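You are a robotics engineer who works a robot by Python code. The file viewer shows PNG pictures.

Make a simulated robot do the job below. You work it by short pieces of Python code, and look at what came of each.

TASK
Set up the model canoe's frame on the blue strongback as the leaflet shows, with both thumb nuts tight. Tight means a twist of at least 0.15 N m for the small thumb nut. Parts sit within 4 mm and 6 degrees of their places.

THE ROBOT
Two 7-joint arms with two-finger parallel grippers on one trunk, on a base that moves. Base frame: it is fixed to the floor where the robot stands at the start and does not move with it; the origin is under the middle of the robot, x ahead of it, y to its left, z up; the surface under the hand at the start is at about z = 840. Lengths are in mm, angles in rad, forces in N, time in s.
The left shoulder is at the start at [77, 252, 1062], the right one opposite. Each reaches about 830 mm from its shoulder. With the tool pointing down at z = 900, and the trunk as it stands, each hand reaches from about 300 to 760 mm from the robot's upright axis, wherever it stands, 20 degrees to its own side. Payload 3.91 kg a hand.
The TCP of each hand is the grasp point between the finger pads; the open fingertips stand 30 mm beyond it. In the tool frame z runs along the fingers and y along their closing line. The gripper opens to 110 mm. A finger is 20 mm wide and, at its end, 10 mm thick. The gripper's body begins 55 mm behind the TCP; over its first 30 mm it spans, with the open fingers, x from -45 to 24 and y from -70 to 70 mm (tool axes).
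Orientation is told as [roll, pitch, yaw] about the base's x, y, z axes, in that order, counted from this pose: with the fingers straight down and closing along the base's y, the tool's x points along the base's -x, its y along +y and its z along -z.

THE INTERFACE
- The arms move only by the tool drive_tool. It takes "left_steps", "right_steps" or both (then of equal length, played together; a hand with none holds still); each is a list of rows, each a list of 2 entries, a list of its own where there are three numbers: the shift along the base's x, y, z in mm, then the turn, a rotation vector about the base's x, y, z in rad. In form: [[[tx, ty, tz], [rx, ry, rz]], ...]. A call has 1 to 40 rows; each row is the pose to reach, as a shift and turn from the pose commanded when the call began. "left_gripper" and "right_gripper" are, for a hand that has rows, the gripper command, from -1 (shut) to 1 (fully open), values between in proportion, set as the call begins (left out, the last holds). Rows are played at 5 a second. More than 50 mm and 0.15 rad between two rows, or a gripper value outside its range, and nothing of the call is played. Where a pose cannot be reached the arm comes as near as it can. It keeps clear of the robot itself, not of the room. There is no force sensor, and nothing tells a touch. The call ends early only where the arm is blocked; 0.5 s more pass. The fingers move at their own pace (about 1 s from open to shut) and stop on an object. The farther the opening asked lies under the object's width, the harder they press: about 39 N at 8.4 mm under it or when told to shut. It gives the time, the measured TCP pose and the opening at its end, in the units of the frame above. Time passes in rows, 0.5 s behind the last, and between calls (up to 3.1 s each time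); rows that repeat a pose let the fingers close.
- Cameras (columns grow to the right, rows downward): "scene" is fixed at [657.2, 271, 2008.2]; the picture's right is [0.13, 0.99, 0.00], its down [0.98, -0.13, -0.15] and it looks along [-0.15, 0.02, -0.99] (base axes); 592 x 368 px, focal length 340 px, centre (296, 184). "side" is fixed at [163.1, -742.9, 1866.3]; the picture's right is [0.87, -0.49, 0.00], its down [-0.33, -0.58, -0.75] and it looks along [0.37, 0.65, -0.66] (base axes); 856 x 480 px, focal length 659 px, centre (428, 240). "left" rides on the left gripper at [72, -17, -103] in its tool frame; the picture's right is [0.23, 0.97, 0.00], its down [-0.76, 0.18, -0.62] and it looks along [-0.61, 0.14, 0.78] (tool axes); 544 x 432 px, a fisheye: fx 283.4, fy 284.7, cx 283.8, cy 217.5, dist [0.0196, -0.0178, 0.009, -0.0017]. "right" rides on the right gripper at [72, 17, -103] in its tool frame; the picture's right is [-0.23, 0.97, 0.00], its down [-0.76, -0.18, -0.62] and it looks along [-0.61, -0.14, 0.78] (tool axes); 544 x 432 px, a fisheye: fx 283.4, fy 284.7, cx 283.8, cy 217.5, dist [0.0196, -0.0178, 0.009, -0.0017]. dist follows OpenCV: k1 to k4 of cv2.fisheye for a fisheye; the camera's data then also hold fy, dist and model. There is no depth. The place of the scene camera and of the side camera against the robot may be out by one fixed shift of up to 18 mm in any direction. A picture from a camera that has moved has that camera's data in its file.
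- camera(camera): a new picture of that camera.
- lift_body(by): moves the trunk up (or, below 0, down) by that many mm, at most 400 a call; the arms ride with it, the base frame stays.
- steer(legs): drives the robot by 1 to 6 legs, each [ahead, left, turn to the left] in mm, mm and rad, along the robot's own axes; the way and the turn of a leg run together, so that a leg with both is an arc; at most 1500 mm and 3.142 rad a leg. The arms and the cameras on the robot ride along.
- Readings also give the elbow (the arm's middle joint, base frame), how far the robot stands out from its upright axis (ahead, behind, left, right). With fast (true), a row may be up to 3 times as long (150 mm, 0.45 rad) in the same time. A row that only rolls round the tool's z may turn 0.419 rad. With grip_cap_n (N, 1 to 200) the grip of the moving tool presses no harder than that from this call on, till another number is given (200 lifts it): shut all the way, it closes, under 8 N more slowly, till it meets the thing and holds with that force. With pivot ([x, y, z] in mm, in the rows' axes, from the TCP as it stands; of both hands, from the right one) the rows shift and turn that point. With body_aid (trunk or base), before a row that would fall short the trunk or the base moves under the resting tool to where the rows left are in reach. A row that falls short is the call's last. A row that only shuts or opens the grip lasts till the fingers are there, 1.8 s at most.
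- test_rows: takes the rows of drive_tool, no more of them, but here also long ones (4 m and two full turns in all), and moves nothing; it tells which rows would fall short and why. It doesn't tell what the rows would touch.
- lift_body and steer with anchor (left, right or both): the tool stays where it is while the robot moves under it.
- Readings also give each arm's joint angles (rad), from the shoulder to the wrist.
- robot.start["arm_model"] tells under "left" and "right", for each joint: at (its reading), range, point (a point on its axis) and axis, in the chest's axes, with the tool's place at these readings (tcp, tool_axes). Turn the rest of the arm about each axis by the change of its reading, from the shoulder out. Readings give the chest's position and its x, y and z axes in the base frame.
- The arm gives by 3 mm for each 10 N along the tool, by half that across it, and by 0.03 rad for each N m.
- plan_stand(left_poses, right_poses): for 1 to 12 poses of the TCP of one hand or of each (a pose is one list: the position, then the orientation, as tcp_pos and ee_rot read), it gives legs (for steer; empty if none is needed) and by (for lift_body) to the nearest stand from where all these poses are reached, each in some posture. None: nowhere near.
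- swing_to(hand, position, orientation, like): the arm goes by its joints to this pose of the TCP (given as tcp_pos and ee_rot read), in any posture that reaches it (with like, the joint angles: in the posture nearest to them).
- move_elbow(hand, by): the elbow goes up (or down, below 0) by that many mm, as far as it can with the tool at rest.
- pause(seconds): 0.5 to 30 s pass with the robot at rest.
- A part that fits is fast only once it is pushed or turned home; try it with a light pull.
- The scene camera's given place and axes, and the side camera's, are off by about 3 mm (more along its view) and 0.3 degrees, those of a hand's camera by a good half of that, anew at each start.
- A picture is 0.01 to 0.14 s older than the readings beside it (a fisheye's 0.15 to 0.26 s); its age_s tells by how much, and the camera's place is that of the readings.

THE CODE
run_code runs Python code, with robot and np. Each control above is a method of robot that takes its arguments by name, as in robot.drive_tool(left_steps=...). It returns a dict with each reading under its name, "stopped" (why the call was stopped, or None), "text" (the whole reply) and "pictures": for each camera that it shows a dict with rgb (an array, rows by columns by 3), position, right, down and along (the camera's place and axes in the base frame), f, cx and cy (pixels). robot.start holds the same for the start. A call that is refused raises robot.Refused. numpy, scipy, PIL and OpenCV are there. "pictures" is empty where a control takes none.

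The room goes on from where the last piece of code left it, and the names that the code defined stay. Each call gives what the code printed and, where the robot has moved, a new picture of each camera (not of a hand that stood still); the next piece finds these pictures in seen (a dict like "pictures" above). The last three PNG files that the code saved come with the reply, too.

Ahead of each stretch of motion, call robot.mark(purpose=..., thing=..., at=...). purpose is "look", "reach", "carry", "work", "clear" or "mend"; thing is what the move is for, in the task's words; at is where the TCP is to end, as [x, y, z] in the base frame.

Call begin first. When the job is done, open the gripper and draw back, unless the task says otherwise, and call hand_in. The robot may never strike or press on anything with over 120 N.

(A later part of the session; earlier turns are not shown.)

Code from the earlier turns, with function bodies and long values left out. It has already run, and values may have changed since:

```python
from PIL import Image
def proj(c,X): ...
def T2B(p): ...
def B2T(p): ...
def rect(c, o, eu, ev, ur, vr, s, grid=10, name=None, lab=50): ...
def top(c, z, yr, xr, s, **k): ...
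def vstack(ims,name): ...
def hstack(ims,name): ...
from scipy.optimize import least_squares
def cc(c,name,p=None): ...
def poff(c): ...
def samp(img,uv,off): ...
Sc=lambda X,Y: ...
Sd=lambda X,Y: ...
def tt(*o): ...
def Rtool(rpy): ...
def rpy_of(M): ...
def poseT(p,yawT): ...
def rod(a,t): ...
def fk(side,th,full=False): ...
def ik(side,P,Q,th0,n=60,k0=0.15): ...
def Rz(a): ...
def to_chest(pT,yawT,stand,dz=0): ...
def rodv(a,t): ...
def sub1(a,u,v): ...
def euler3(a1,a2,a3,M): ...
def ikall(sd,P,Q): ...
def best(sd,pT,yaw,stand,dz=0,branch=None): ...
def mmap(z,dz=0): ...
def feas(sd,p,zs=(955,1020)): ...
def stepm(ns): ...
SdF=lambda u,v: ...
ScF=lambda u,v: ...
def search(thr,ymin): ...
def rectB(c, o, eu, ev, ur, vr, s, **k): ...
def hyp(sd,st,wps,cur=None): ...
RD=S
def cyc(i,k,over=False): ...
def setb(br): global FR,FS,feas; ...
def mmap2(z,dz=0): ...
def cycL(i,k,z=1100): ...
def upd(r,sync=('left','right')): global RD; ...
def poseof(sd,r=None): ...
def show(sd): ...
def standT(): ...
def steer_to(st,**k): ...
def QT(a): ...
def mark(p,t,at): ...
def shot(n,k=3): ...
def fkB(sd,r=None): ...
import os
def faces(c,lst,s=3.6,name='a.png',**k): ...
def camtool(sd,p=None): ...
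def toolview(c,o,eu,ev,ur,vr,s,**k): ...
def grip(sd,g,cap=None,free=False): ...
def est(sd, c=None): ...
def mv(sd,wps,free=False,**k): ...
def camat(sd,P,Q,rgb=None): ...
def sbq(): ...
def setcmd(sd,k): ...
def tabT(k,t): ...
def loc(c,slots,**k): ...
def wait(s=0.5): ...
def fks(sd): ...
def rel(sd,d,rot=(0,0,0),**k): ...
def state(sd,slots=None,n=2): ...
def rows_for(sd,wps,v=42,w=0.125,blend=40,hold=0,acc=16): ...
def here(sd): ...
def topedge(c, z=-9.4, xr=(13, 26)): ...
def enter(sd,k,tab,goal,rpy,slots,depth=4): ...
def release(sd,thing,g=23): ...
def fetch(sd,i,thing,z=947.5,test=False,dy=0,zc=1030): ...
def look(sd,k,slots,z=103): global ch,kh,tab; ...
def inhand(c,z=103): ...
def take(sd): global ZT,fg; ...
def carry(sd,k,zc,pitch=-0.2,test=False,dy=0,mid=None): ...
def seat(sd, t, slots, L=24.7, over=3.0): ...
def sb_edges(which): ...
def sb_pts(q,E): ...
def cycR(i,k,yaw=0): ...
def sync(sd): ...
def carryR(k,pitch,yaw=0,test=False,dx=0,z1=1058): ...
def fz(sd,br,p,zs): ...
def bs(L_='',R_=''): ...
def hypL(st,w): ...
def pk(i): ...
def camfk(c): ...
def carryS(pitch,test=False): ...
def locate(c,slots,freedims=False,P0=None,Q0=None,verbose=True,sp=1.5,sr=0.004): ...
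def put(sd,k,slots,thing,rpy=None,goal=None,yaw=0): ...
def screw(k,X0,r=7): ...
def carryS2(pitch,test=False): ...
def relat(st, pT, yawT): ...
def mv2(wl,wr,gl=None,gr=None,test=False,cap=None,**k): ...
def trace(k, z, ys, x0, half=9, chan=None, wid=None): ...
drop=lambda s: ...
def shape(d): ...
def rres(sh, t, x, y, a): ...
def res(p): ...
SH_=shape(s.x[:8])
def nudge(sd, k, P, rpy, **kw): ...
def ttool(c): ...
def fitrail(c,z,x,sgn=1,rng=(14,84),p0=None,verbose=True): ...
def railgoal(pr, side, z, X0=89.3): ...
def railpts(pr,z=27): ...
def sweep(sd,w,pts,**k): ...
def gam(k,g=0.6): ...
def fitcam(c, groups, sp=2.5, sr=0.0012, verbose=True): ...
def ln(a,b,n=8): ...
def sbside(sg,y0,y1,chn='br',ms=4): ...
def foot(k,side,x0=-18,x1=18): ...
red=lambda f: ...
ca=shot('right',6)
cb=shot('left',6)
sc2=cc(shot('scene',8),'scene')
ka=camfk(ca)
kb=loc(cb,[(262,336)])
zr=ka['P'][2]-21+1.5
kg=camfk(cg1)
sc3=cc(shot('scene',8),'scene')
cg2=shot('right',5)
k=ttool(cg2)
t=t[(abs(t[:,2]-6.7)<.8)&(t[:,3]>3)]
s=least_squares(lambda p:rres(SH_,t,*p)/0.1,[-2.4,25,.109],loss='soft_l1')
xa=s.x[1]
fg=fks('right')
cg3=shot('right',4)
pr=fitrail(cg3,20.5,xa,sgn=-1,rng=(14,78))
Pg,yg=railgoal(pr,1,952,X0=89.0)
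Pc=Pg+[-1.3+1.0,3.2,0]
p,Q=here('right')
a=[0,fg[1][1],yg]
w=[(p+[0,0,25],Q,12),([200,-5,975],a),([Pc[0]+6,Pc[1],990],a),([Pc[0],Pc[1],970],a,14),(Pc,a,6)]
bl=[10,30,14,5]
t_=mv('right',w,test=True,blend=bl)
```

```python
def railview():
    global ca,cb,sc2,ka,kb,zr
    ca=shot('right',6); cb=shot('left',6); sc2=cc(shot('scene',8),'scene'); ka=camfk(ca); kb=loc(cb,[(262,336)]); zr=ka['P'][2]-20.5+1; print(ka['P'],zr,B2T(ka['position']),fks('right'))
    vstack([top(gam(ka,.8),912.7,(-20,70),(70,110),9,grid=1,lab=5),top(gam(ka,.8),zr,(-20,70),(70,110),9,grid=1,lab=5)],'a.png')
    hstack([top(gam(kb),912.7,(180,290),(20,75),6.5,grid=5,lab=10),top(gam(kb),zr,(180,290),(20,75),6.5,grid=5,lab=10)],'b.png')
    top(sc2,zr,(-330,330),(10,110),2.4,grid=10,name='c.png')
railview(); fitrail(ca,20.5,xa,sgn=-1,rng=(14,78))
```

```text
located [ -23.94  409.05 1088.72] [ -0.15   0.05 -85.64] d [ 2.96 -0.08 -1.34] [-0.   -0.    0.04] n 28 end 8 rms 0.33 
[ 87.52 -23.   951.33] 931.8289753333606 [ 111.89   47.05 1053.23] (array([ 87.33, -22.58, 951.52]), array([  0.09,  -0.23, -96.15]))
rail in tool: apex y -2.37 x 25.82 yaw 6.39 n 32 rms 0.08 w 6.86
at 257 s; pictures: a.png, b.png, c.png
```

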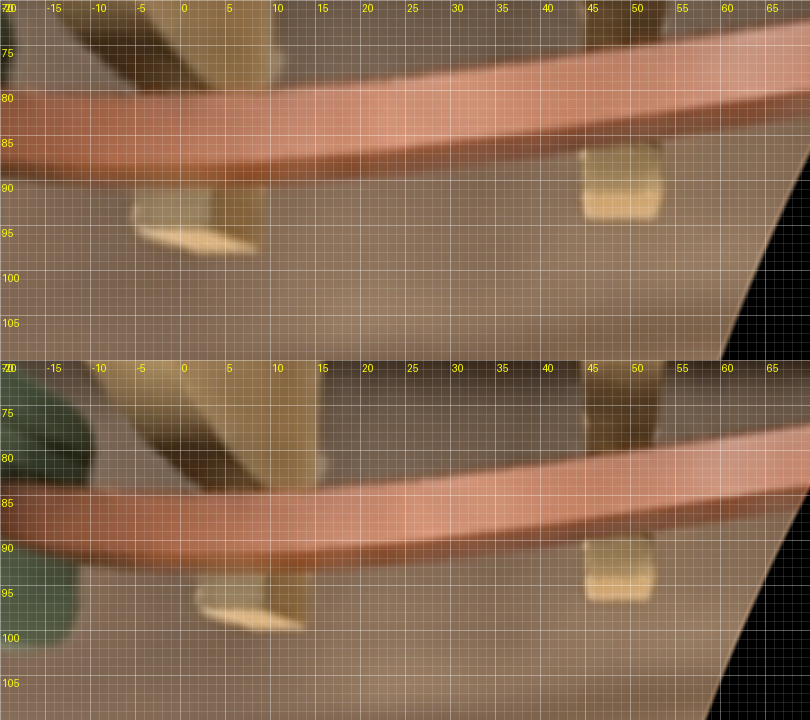

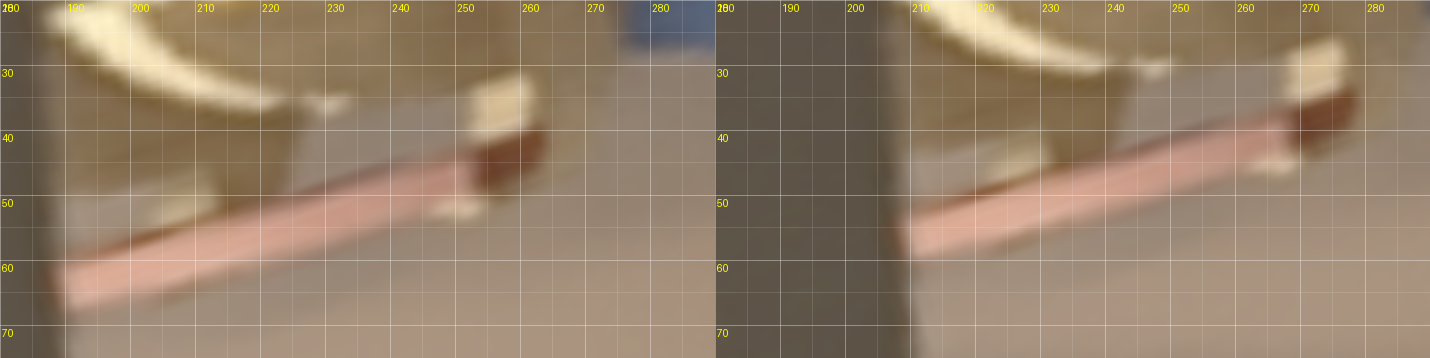

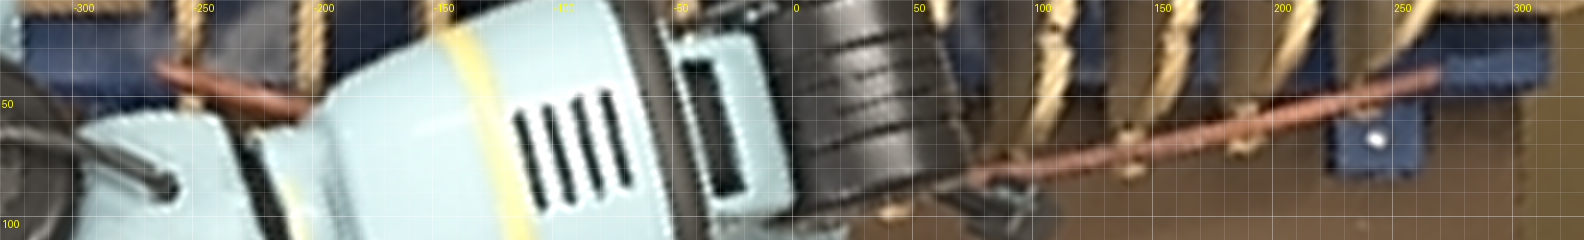

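```python
def blob(k,z,x,y,r=5.5):
    I=np.array(top(k,z,(y-r-2,y+r+2),(x-r,x+r),6,grid=0)).astype(float)[...,1]; w=np.clip(I-0.75*I.max(),0,None); yy,xx=np.indices(I.shape)
    return np.array([x-r+((w*yy).sum()/w.sum()+.5)/6,y-r-2+((w*xx).sum()/w.sum()+.5)/6])
HK={0:98,1:92.6,2:84.4,3:75.5,4:63.8,5:49.8}
for kk_ in (-5,-4,-3,3,4,5): print(kk_,blob(sc3,912.7,HK[abs(kk_)]+1,50*kk_,4.5),blob(sc3,912.7,-HK[abs(kk_)]-1,50*kk_,4.5))
def cen(k,z,ys,x0,half=7):
    f=k['rgb'].astype(float); img=f[...,0]-f[...,1]*0.8-f[...,2]*0.2; out=[]
    for y in ys:
        xs=np.arange(x0(y)-half,x0(y)+half,0.1); pr_=samp(img,proj(k,T2B(np.stack(np.broadcast_arrays(xs[None],np.array([y-2,y,y+2.])[:,None],z),-1))),poff(k)).mean(0)
        w=np.clip(pr_-0.6*pr_.max()-0.4*pr_.min(),0,None); out.append((w*xs).sum()/w.sum())
    return np.array(out)
ys=np.array([-240,-232,-224,-216,120,128,160,168,205,212,220,252,258.])
print(cen(sc2,zr,ys,lambda y:92-SH_(y-2.5))-(89-SH_(ys-2.5)))
ys=np.array([-235,-225,-215,-185,-175,-165,-135,-125,-115,75,85,125,135,175,185,220,230.])
print(-cen(sc3,916.5,ys,lambda y:-89+SH_(y))-(89-SH_(ys)))
tl=trace(kb,zr,np.arange(212,262,5.),lambda y:92.5-SH_(y-2.5),half=8,wid=7.5); print(tl[:,1]-(89-SH_(tl[:,0]-2.5)),tl[:,2])
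top(gam(ka,.8),912.7,(35,65),(75,100),24,grid=1,lab=5,name='a.png')
```

```text
-5 [  49.25 -250.73] [ -50.98 -250.66]
-4 [  63.47 -200.94] [ -64.18 -200.84]
-3 [  74.46 -150.25] [ -76.09 -149.19]
3 [ 74.87 151.21] [-75.93 151.35]
4 [ 63.82 199.43] [-63.59 200.87]
5 [ 49.41 252.51] [-50.3  251.06]
[3.1  3.72 3.53 3.43 4.53 4.89 4.47 4.57 4.8  5.   5.11 5.17 5.08]
[ 0.62  2.28  1.35  0.3  -1.11  0.6  -1.    1.23  1.68  0.46  0.5   1.78  2.09  0.97  1.33 -2.93  0.52]
[4.45 4.84 4.67 4.55 4.22 4.51 4.89 4.86 4.5  4.33] [6.45 6.71 6.84 6.84 6.99 7.14 6.94 7.   6.88 6.84]
at 257 s; pictures: a.png
```

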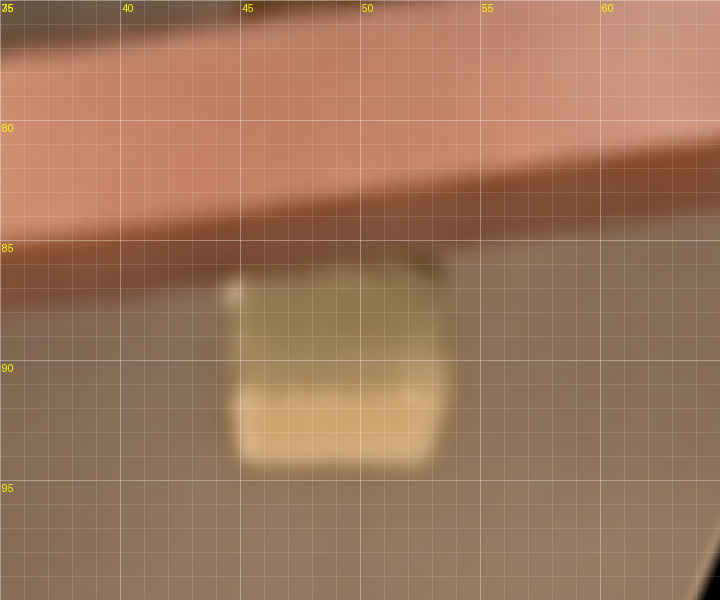

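```python
f0=fks('right')
rel('right',[-3.8,-2.5,-3.5],rot=(0,0,0.1),v=3,hold=1); f1=fks('right'); print(f1[0]-f0[0],f1[1]-f0[1])
railview()
ys=np.array([-240,-232,-224,-216,120,128,160,168,205,212,220,252,258.])
print(cen(sc2,zr,ys,lambda y:89-SH_(y))-(89-SH_(ys)))
tl=trace(kb,zr,np.arange(212,262,5.),lambda y:89.5-SH_(y),half=8,wid=7); print(tl[:,1]-(89-SH_(tl[:,0])))
```

```text
t257.8 right T [ 83.95 -24.78 947.7 ] rpy [  0.11  -0.34 -96.22] open 6.4 q [ 2.57  0.47 -1.85  1.9  -1.22  1.39  0.38]
    rows 3 off aim [-0.42  0.44 -0.8 ] [-0.15 -0.1   0.09]
[-3.13 -2.09 -3.34] [ 0.02  0.02 -0.08]
located [ -24.14  409.06 1088.63] [ -0.14   0.05 -85.64] d [ 2.88  0.02 -1.46] [-0.   -0.    0.04] n 30 end 8 rms 0.27 
[ 84.11 -24.46 948.07] 928.5682223083617 [ 108.55   45.52 1050.01] (array([ 84.19, -24.67, 948.18]), array([  0.11,  -0.21, -96.24]))
[-0.93 -0.77  0.08 -0.03  1.17  1.32  0.83  1.53  0.97  1.38  1.86  1.    1.08]
[0.17 0.36 1.11 1.28 1.2  0.99 0.76 1.18 1.23 1.11]
at 258 s; pictures: scene, right, side, a.png, b.png, c.png
```

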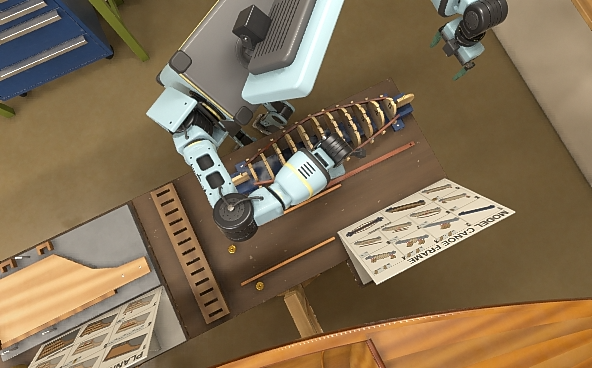

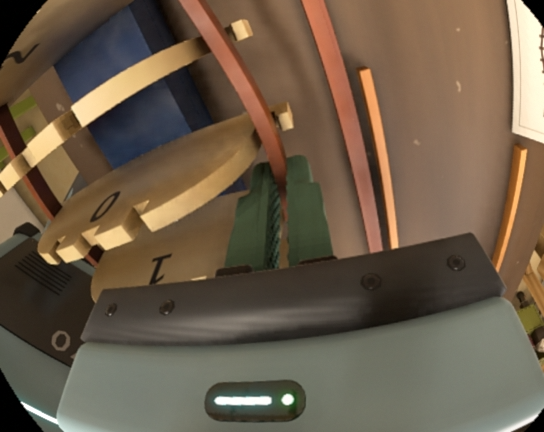

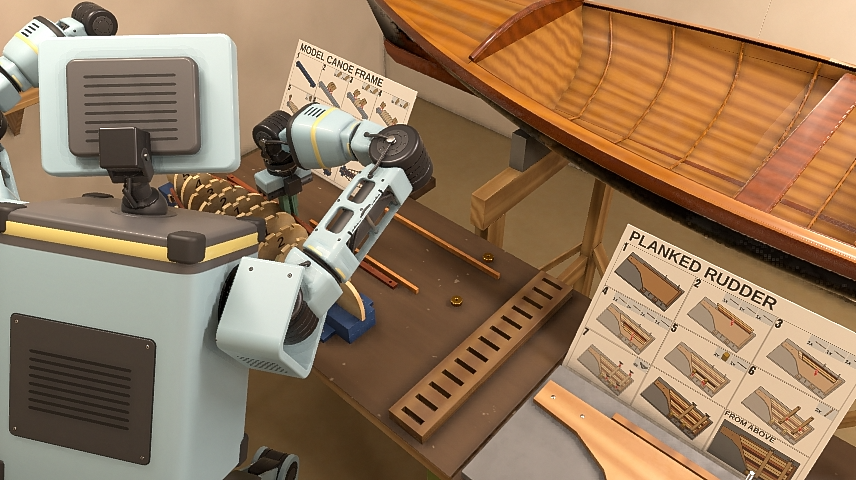

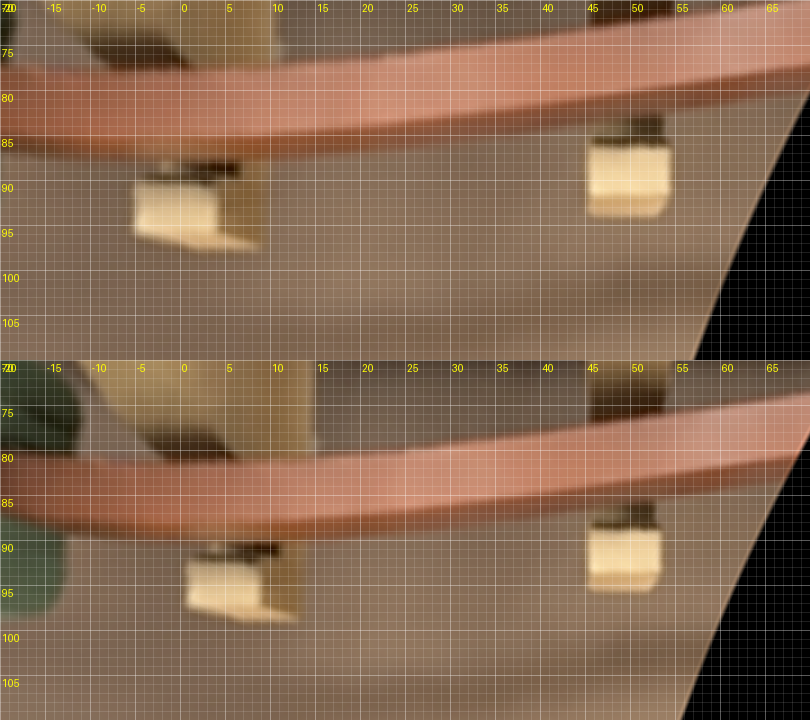

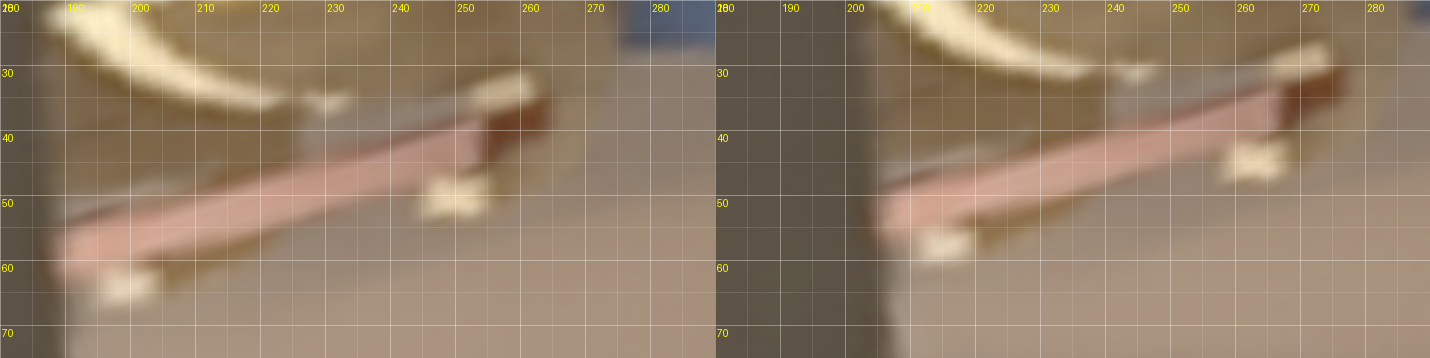

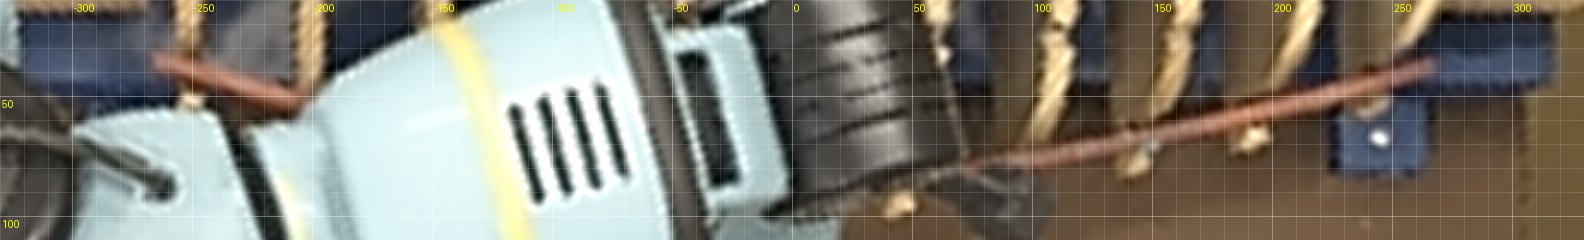

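```python
mark('work','curved rail',[88,-26,936])
f0=fks('right')
rel('right',[[-0.4,-0.5,-1.5],[-0.4,-0.5,-13]],rot=(0,0,0.17),v=3.5,blend=0.5,hold=1); f1=fks('right'); print(f1[0]-f0[0],f1[1]-f0[1])
```

```text
t258.8 right T [ 84.57 -25.42 937.7 ] rpy [  0.    -0.11 -96.22] open 6.4 q [ 2.56  0.47 -1.86  1.91 -1.24  1.38  0.38]
    rows 5 off aim [0.61 0.31 2.2 ] [ 0.09 -0.01 -0.08]
[ -0.74   0.05 -10.31] [-0.09  0.15  0.11]
at 259 s; pictures: scene, right, side
```

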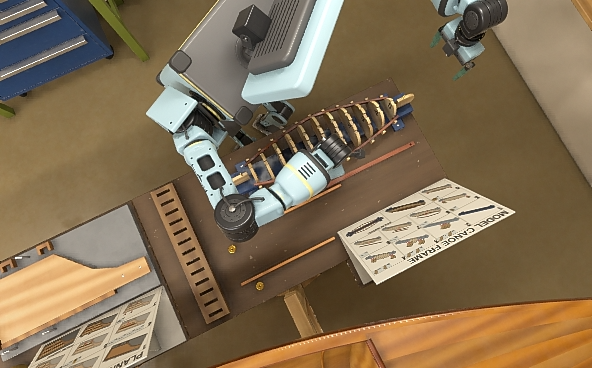

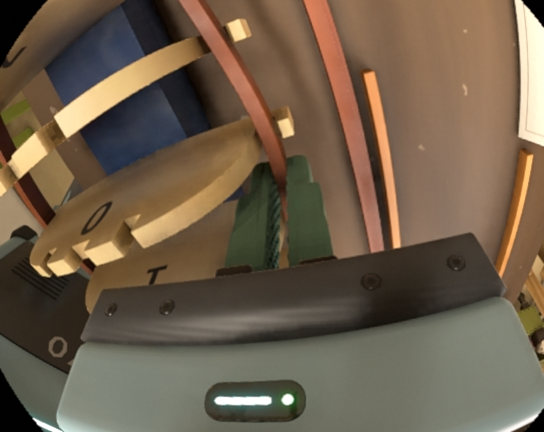

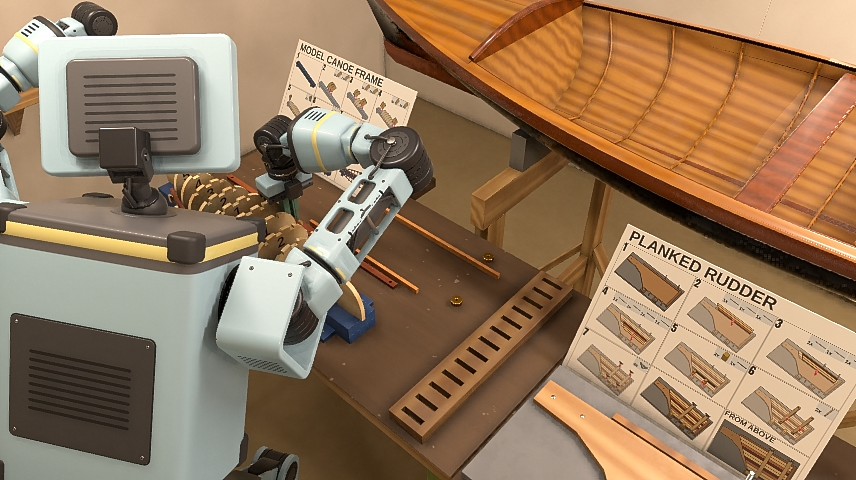

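```python
railview(); os.remove('a.png'); os.remove('b.png')
rect(gam(kb),[0,265.5,0],[1,0,0],[0,0,-1],(-80,80),(-950,-880),6,grid=5,lab=10,name='b.png')
```

```text
located [ -24.17  409.08 1088.92] [ -0.13   0.07 -85.65] d [ 3.01  0.25 -1.53] [-0.   -0.    0.04] n 30 end 8 rms 0.24 
[ 83.86 -24.68 937.88] 918.3781154027702 [ 108.3    45.07 1039.98] (array([ 83.46, -24.62, 937.87]), array([  0.02,  -0.06, -96.12]))
at 259 s; pictures: c.png, b.png
```

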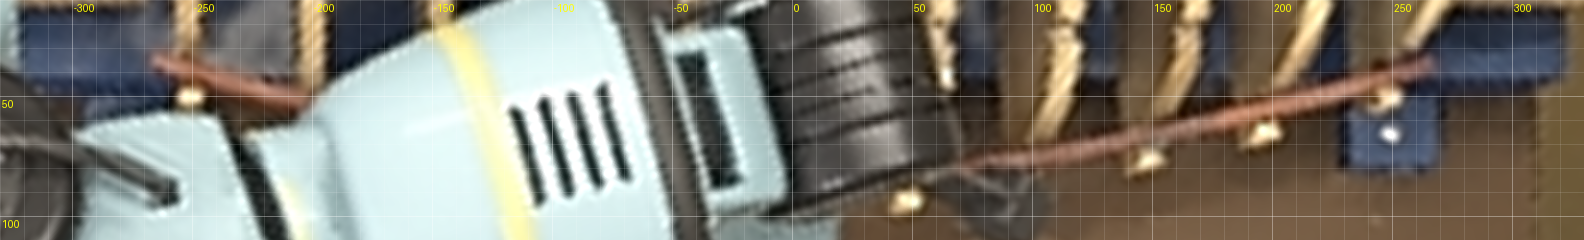

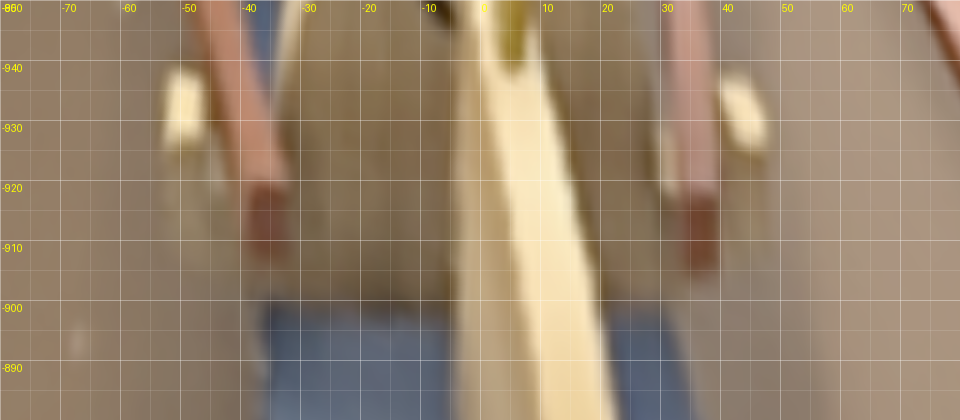

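```python
release('right','curved rail',g=22); sync('right'); p,Q=here('right')
w=[(p+[2,0,62],Q,22),([150,-90,1005],-92),([151.5,-326,965],-90),([151.5,-326,920],-90,14)]
bl=[14,50,18]; t_=mv('right',w,test=True,blend=bl); print(t_)
if 'every' in t_[1]:
    mark('reach','straight strip',[151.5,-326,872]); mv('right',w,blend=bl); print(B2T(RD['right_elbow']))
```

```text
open 21.5
(15, 'every row is in reach')
t262.8 right T [ 149.46 -325.17  920.  ] rpy [  0.46   0.11 -89.92] open 21.5 q [ 2.54  1.48 -1.81  2.27 -1.45  1.67 -0.28]
    rows 15 off aim [-2.04  0.83  0.  ] [ 0.11 -0.46  0.08]
[  38.91 -614.26 1077.7 ]
at 263 s; pictures: scene, right, side
```

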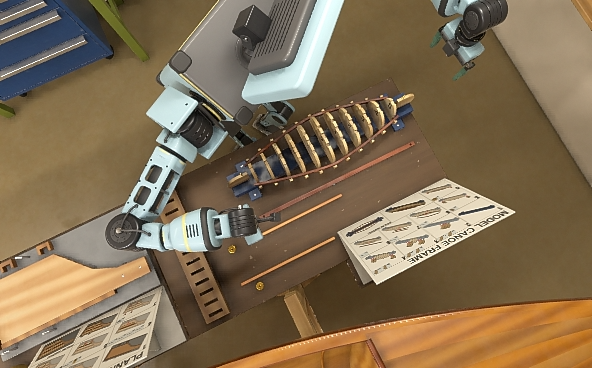

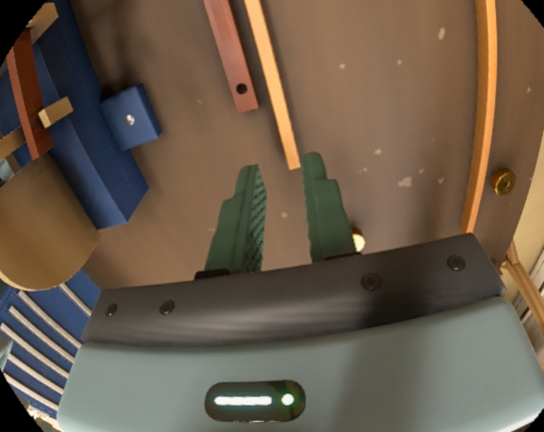

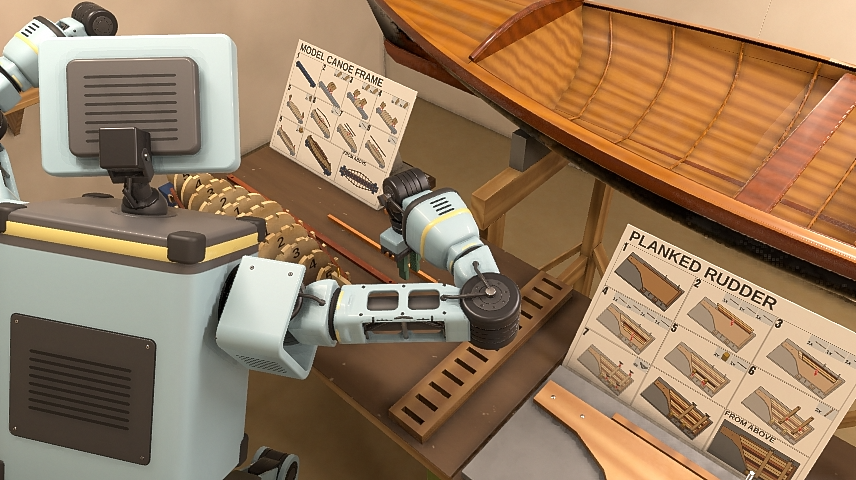

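```python
cg1=shot('right',6); kg=camfk(cg1); print(kg['P'],fks('right'),B2T(kg['position']))
t=trace(kg,851,np.arange(-335,-240,5.),lambda y:151,half=9,wid=8,chan=lambda f:f[...,1]); print(np.polyfit(t[:,0]+326,t[:,1],1),t[:,2].mean())
vstack([top(kg,851,(-380,-240),(115,180),9,grid=5,lab=10),top(kg,849,(-310,-260),(120,150),18,grid=1,lab=5)],'a.png')
sc4=cc(shot('scene',8),'scene'); top(sc4,916,(-350,350),(-110,110),2.25,grid=10,name='b.png')
```

```text
[ 149.04 -324.9   920.33] (array([ 149.22, -324.99,  920.38]), array([  0.58,   0.09, -89.87])) [ 164.73 -253.18 1022.79]
[  0.16 139.24] 15.812415166620681
at 263 s; pictures: a.png, b.png
```

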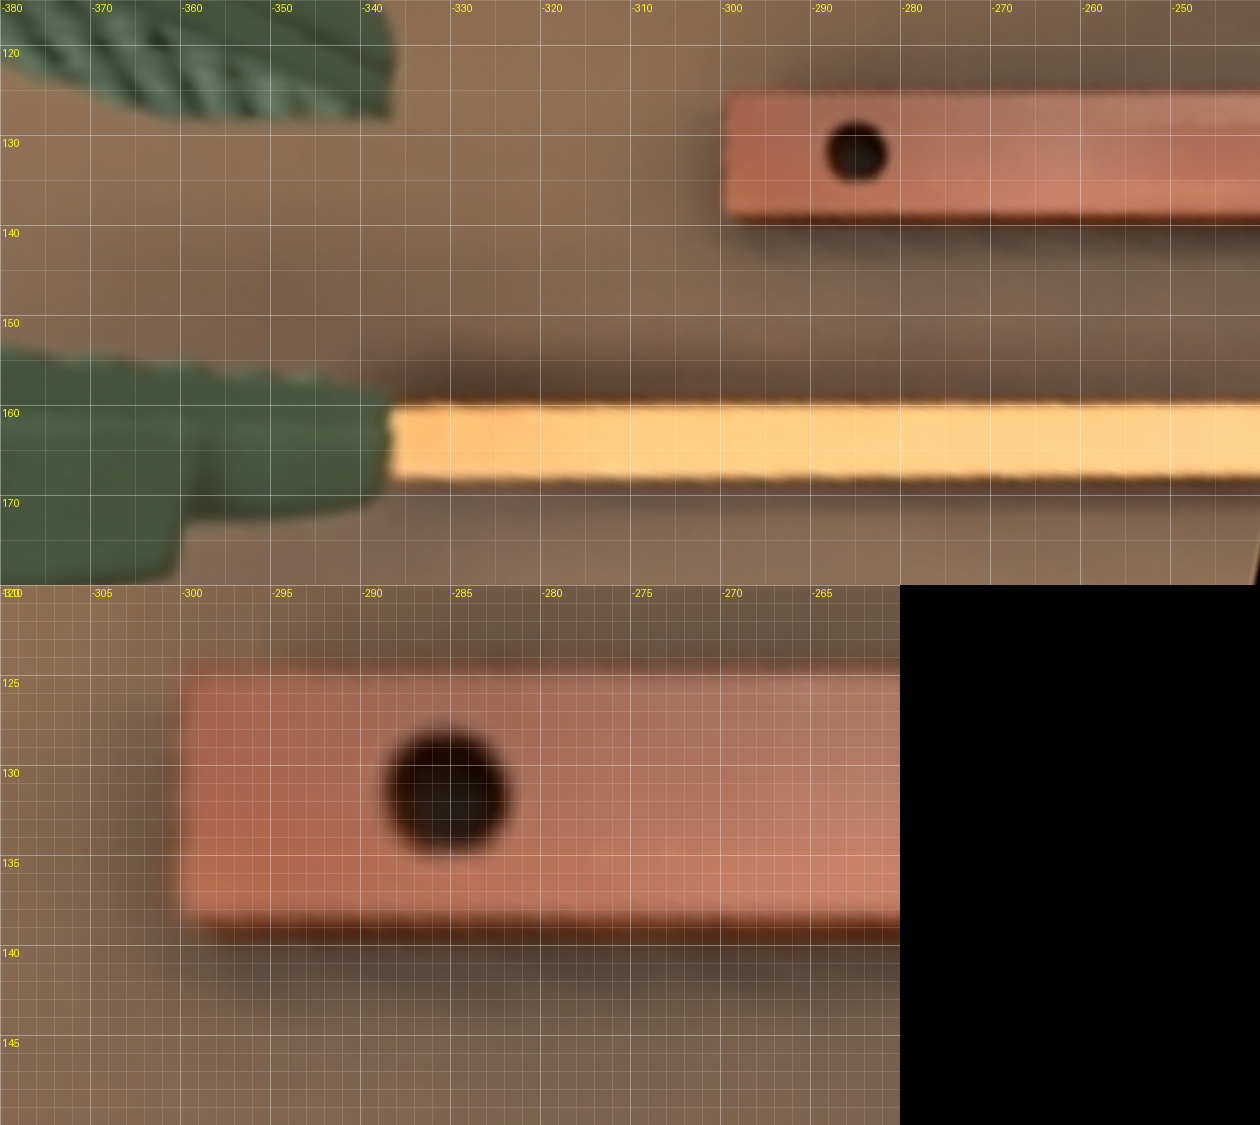

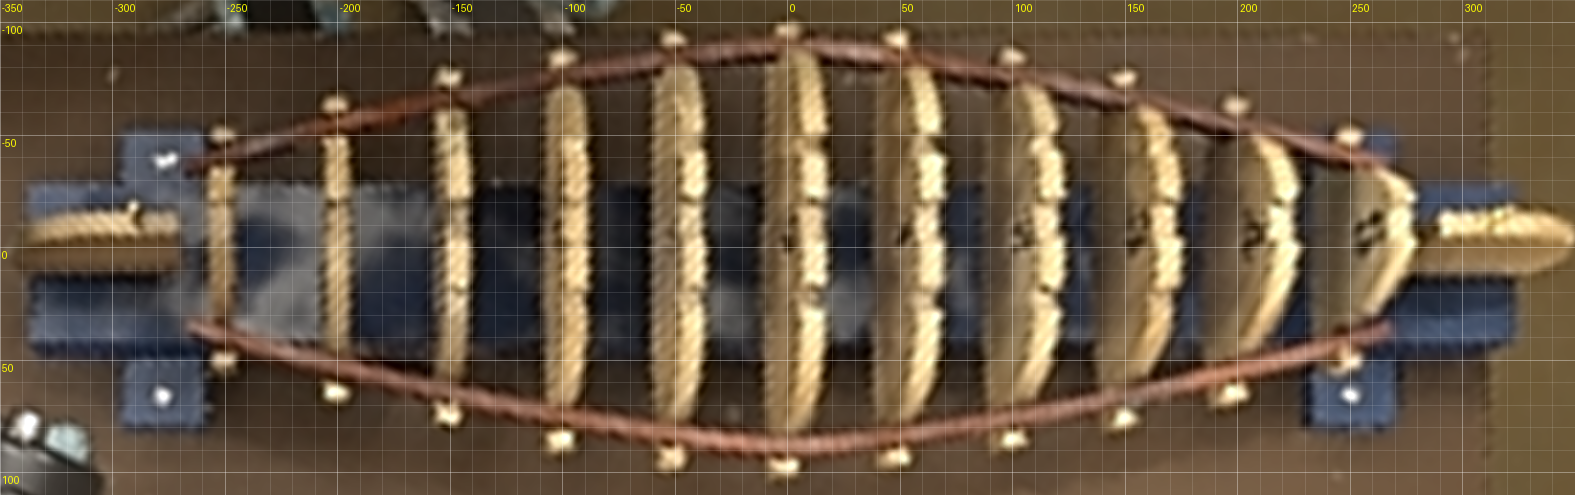

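```python
import inspect
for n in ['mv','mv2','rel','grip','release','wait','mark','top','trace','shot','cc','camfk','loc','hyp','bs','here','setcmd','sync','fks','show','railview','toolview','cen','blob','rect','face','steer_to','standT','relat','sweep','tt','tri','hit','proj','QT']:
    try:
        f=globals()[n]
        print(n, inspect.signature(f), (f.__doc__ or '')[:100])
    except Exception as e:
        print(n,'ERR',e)
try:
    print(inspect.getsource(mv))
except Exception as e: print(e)
show()
```

```text
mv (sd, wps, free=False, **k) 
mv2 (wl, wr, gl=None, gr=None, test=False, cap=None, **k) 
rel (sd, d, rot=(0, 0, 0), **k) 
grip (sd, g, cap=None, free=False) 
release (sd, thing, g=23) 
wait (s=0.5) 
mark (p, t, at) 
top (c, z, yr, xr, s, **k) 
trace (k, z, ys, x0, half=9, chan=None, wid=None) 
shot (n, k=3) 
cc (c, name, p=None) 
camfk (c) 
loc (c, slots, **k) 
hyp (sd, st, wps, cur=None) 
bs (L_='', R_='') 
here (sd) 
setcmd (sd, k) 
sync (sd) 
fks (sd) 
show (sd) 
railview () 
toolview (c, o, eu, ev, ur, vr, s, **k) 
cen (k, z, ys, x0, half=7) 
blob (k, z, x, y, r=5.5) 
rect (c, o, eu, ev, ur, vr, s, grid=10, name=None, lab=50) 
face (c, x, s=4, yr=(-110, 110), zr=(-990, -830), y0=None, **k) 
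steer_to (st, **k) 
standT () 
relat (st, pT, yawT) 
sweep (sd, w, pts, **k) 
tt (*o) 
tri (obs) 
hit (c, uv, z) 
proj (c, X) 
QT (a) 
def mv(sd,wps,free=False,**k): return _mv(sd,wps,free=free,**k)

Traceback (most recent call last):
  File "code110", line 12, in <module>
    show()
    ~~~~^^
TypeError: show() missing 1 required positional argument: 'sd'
at 263 s; pictures: none, as the robot has not moved
```

```python
sc=cc(shot('scene',8),'scene'); sd_=cc(shot('side',6),'side'); cr=shot('right',6); kr=camfk(cr)
top(sc,851,(-480,340),(-100,360),1.7,grid=10,name='a.png')
Image.fromarray(cr['rgb']).resize((1088,864),Image.LANCZOS).save('b.png')
Image.fromarray(sd_['rgb']).resize((1712,960),Image.LANCZOS).save('c.png')
```

```text
at 263 s; pictures: a.png, b.png, c.png
```

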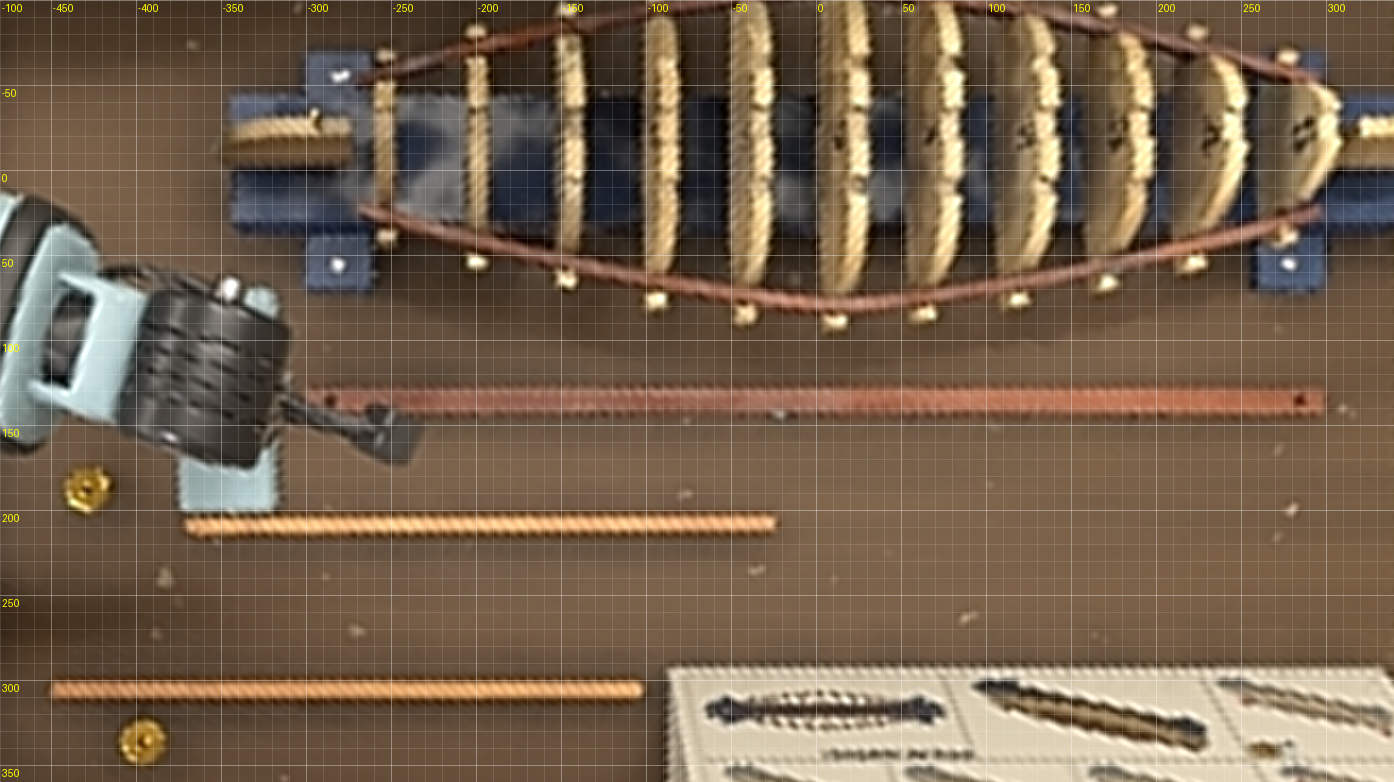

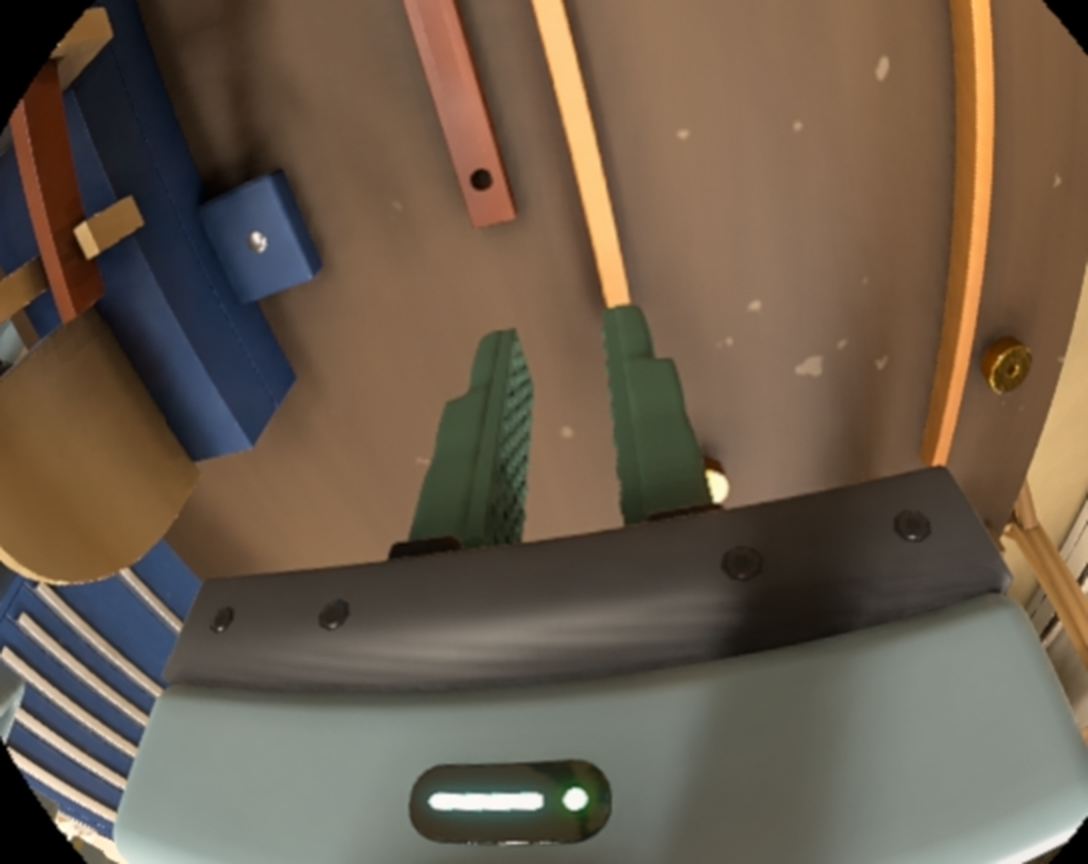

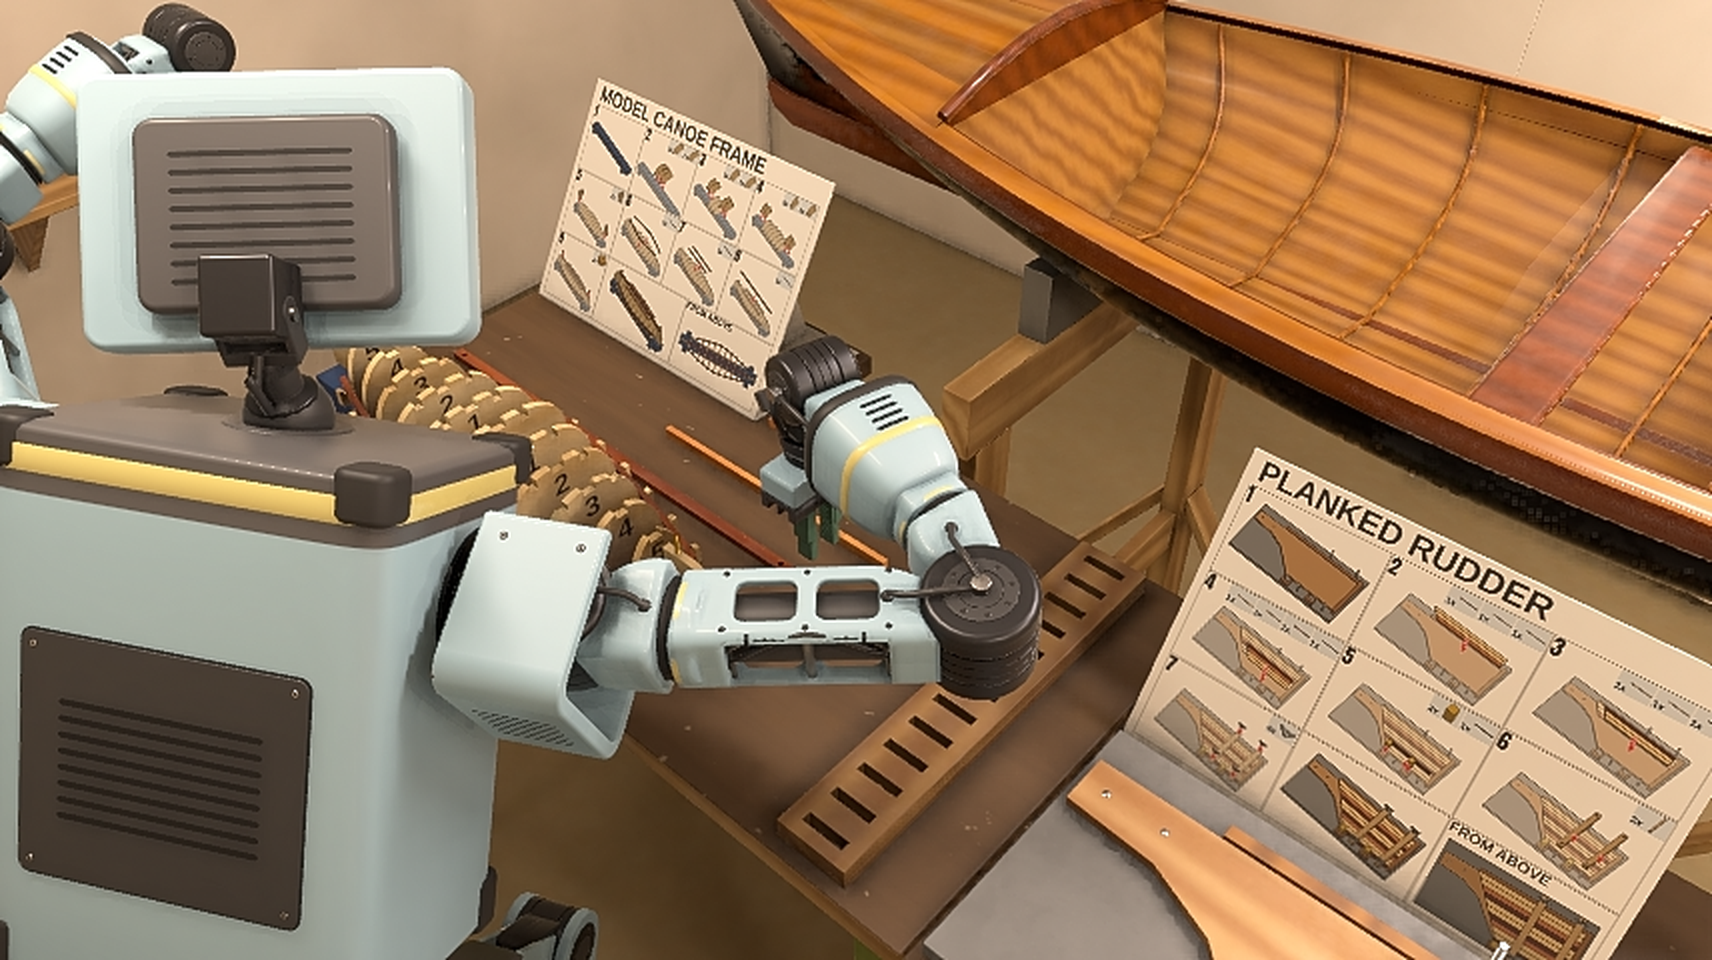

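```python
print({k:(v if not isinstance(v,dict) else '...') for k,v in RD.items() if k not in('pictures',)}.get('text'))
r=robot.camera(camera='right'); print(r['text'][:600]); print({k:v for k,v in r['pictures']['right'].items() if k!='rgb'})
wait(1.0)
sc=cc(shot('scene',8),'scene'); cr=shot('right',6); kr=camfk(cr)
top(sc,851,(-480,340),(-100,360),1.7,grid=10,name='a.png')
Image.fromarray(cr['rgb']).resize((1088,864),Image.LANCZOS).save('b.png')
```

```text
t: 262.8
left_tcp_pos: [206.3, 783.2, 1090.3]
left_ee_rot: [-0.003, 0.001, -1.166]
left_opening: 110.0
left_joint angles: [-0.436, 2.374, 1.314, 1.285, 1.918, -1.826, -1.489]
left_elbow: [-62.8, 660.8, 1191.1]
right_tcp_pos: [610.0, 145.0, 920.0]
right_ee_rot: [0.008, 0.002, -1.241]
right_opening: 21.5
right_joint angles: [2.541, 1.482, -1.815, 2.274, -1.45, 1.665, -0.276]
right_elbow: [598.6, -164.3, 1077.7]
right joints allow a turn about the tool's z of: [3.142, -2.618]
trunk travel left (down, up): [-323.0, 191.0]
robot x, y, heading: [77.5, 129.0, 0.833]
stands out: [639.0, 312.0, 535.0, 650.0]
chest position: [116.2, 174.4, 1070.6]
chest axes: [[0.5686, 0.6244, -0.5356], [-0.7393, 0.6733, 0.0], [0.3607, 0.396, 0.8445]]
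taken
{'position': array([ 600.6,  218.4, 1023.9]), 'right': array([0.99, 0.1 , 0.01]), 'down': array([ 0.07, -0.78,  0.62]), 'along': array([ 0.07, -0.62, -0.78]), 'f': 283.4, 'cx': 283.8, 'cy': 217.5, 'fy': 284.7, 'dist': array([ 0.02, -0.02,  0.01, -0.  ]), 'model': 'fisheye', 'age_s': 0.219}
at 264 s; pictures: scene, side, a.png, b.png
```

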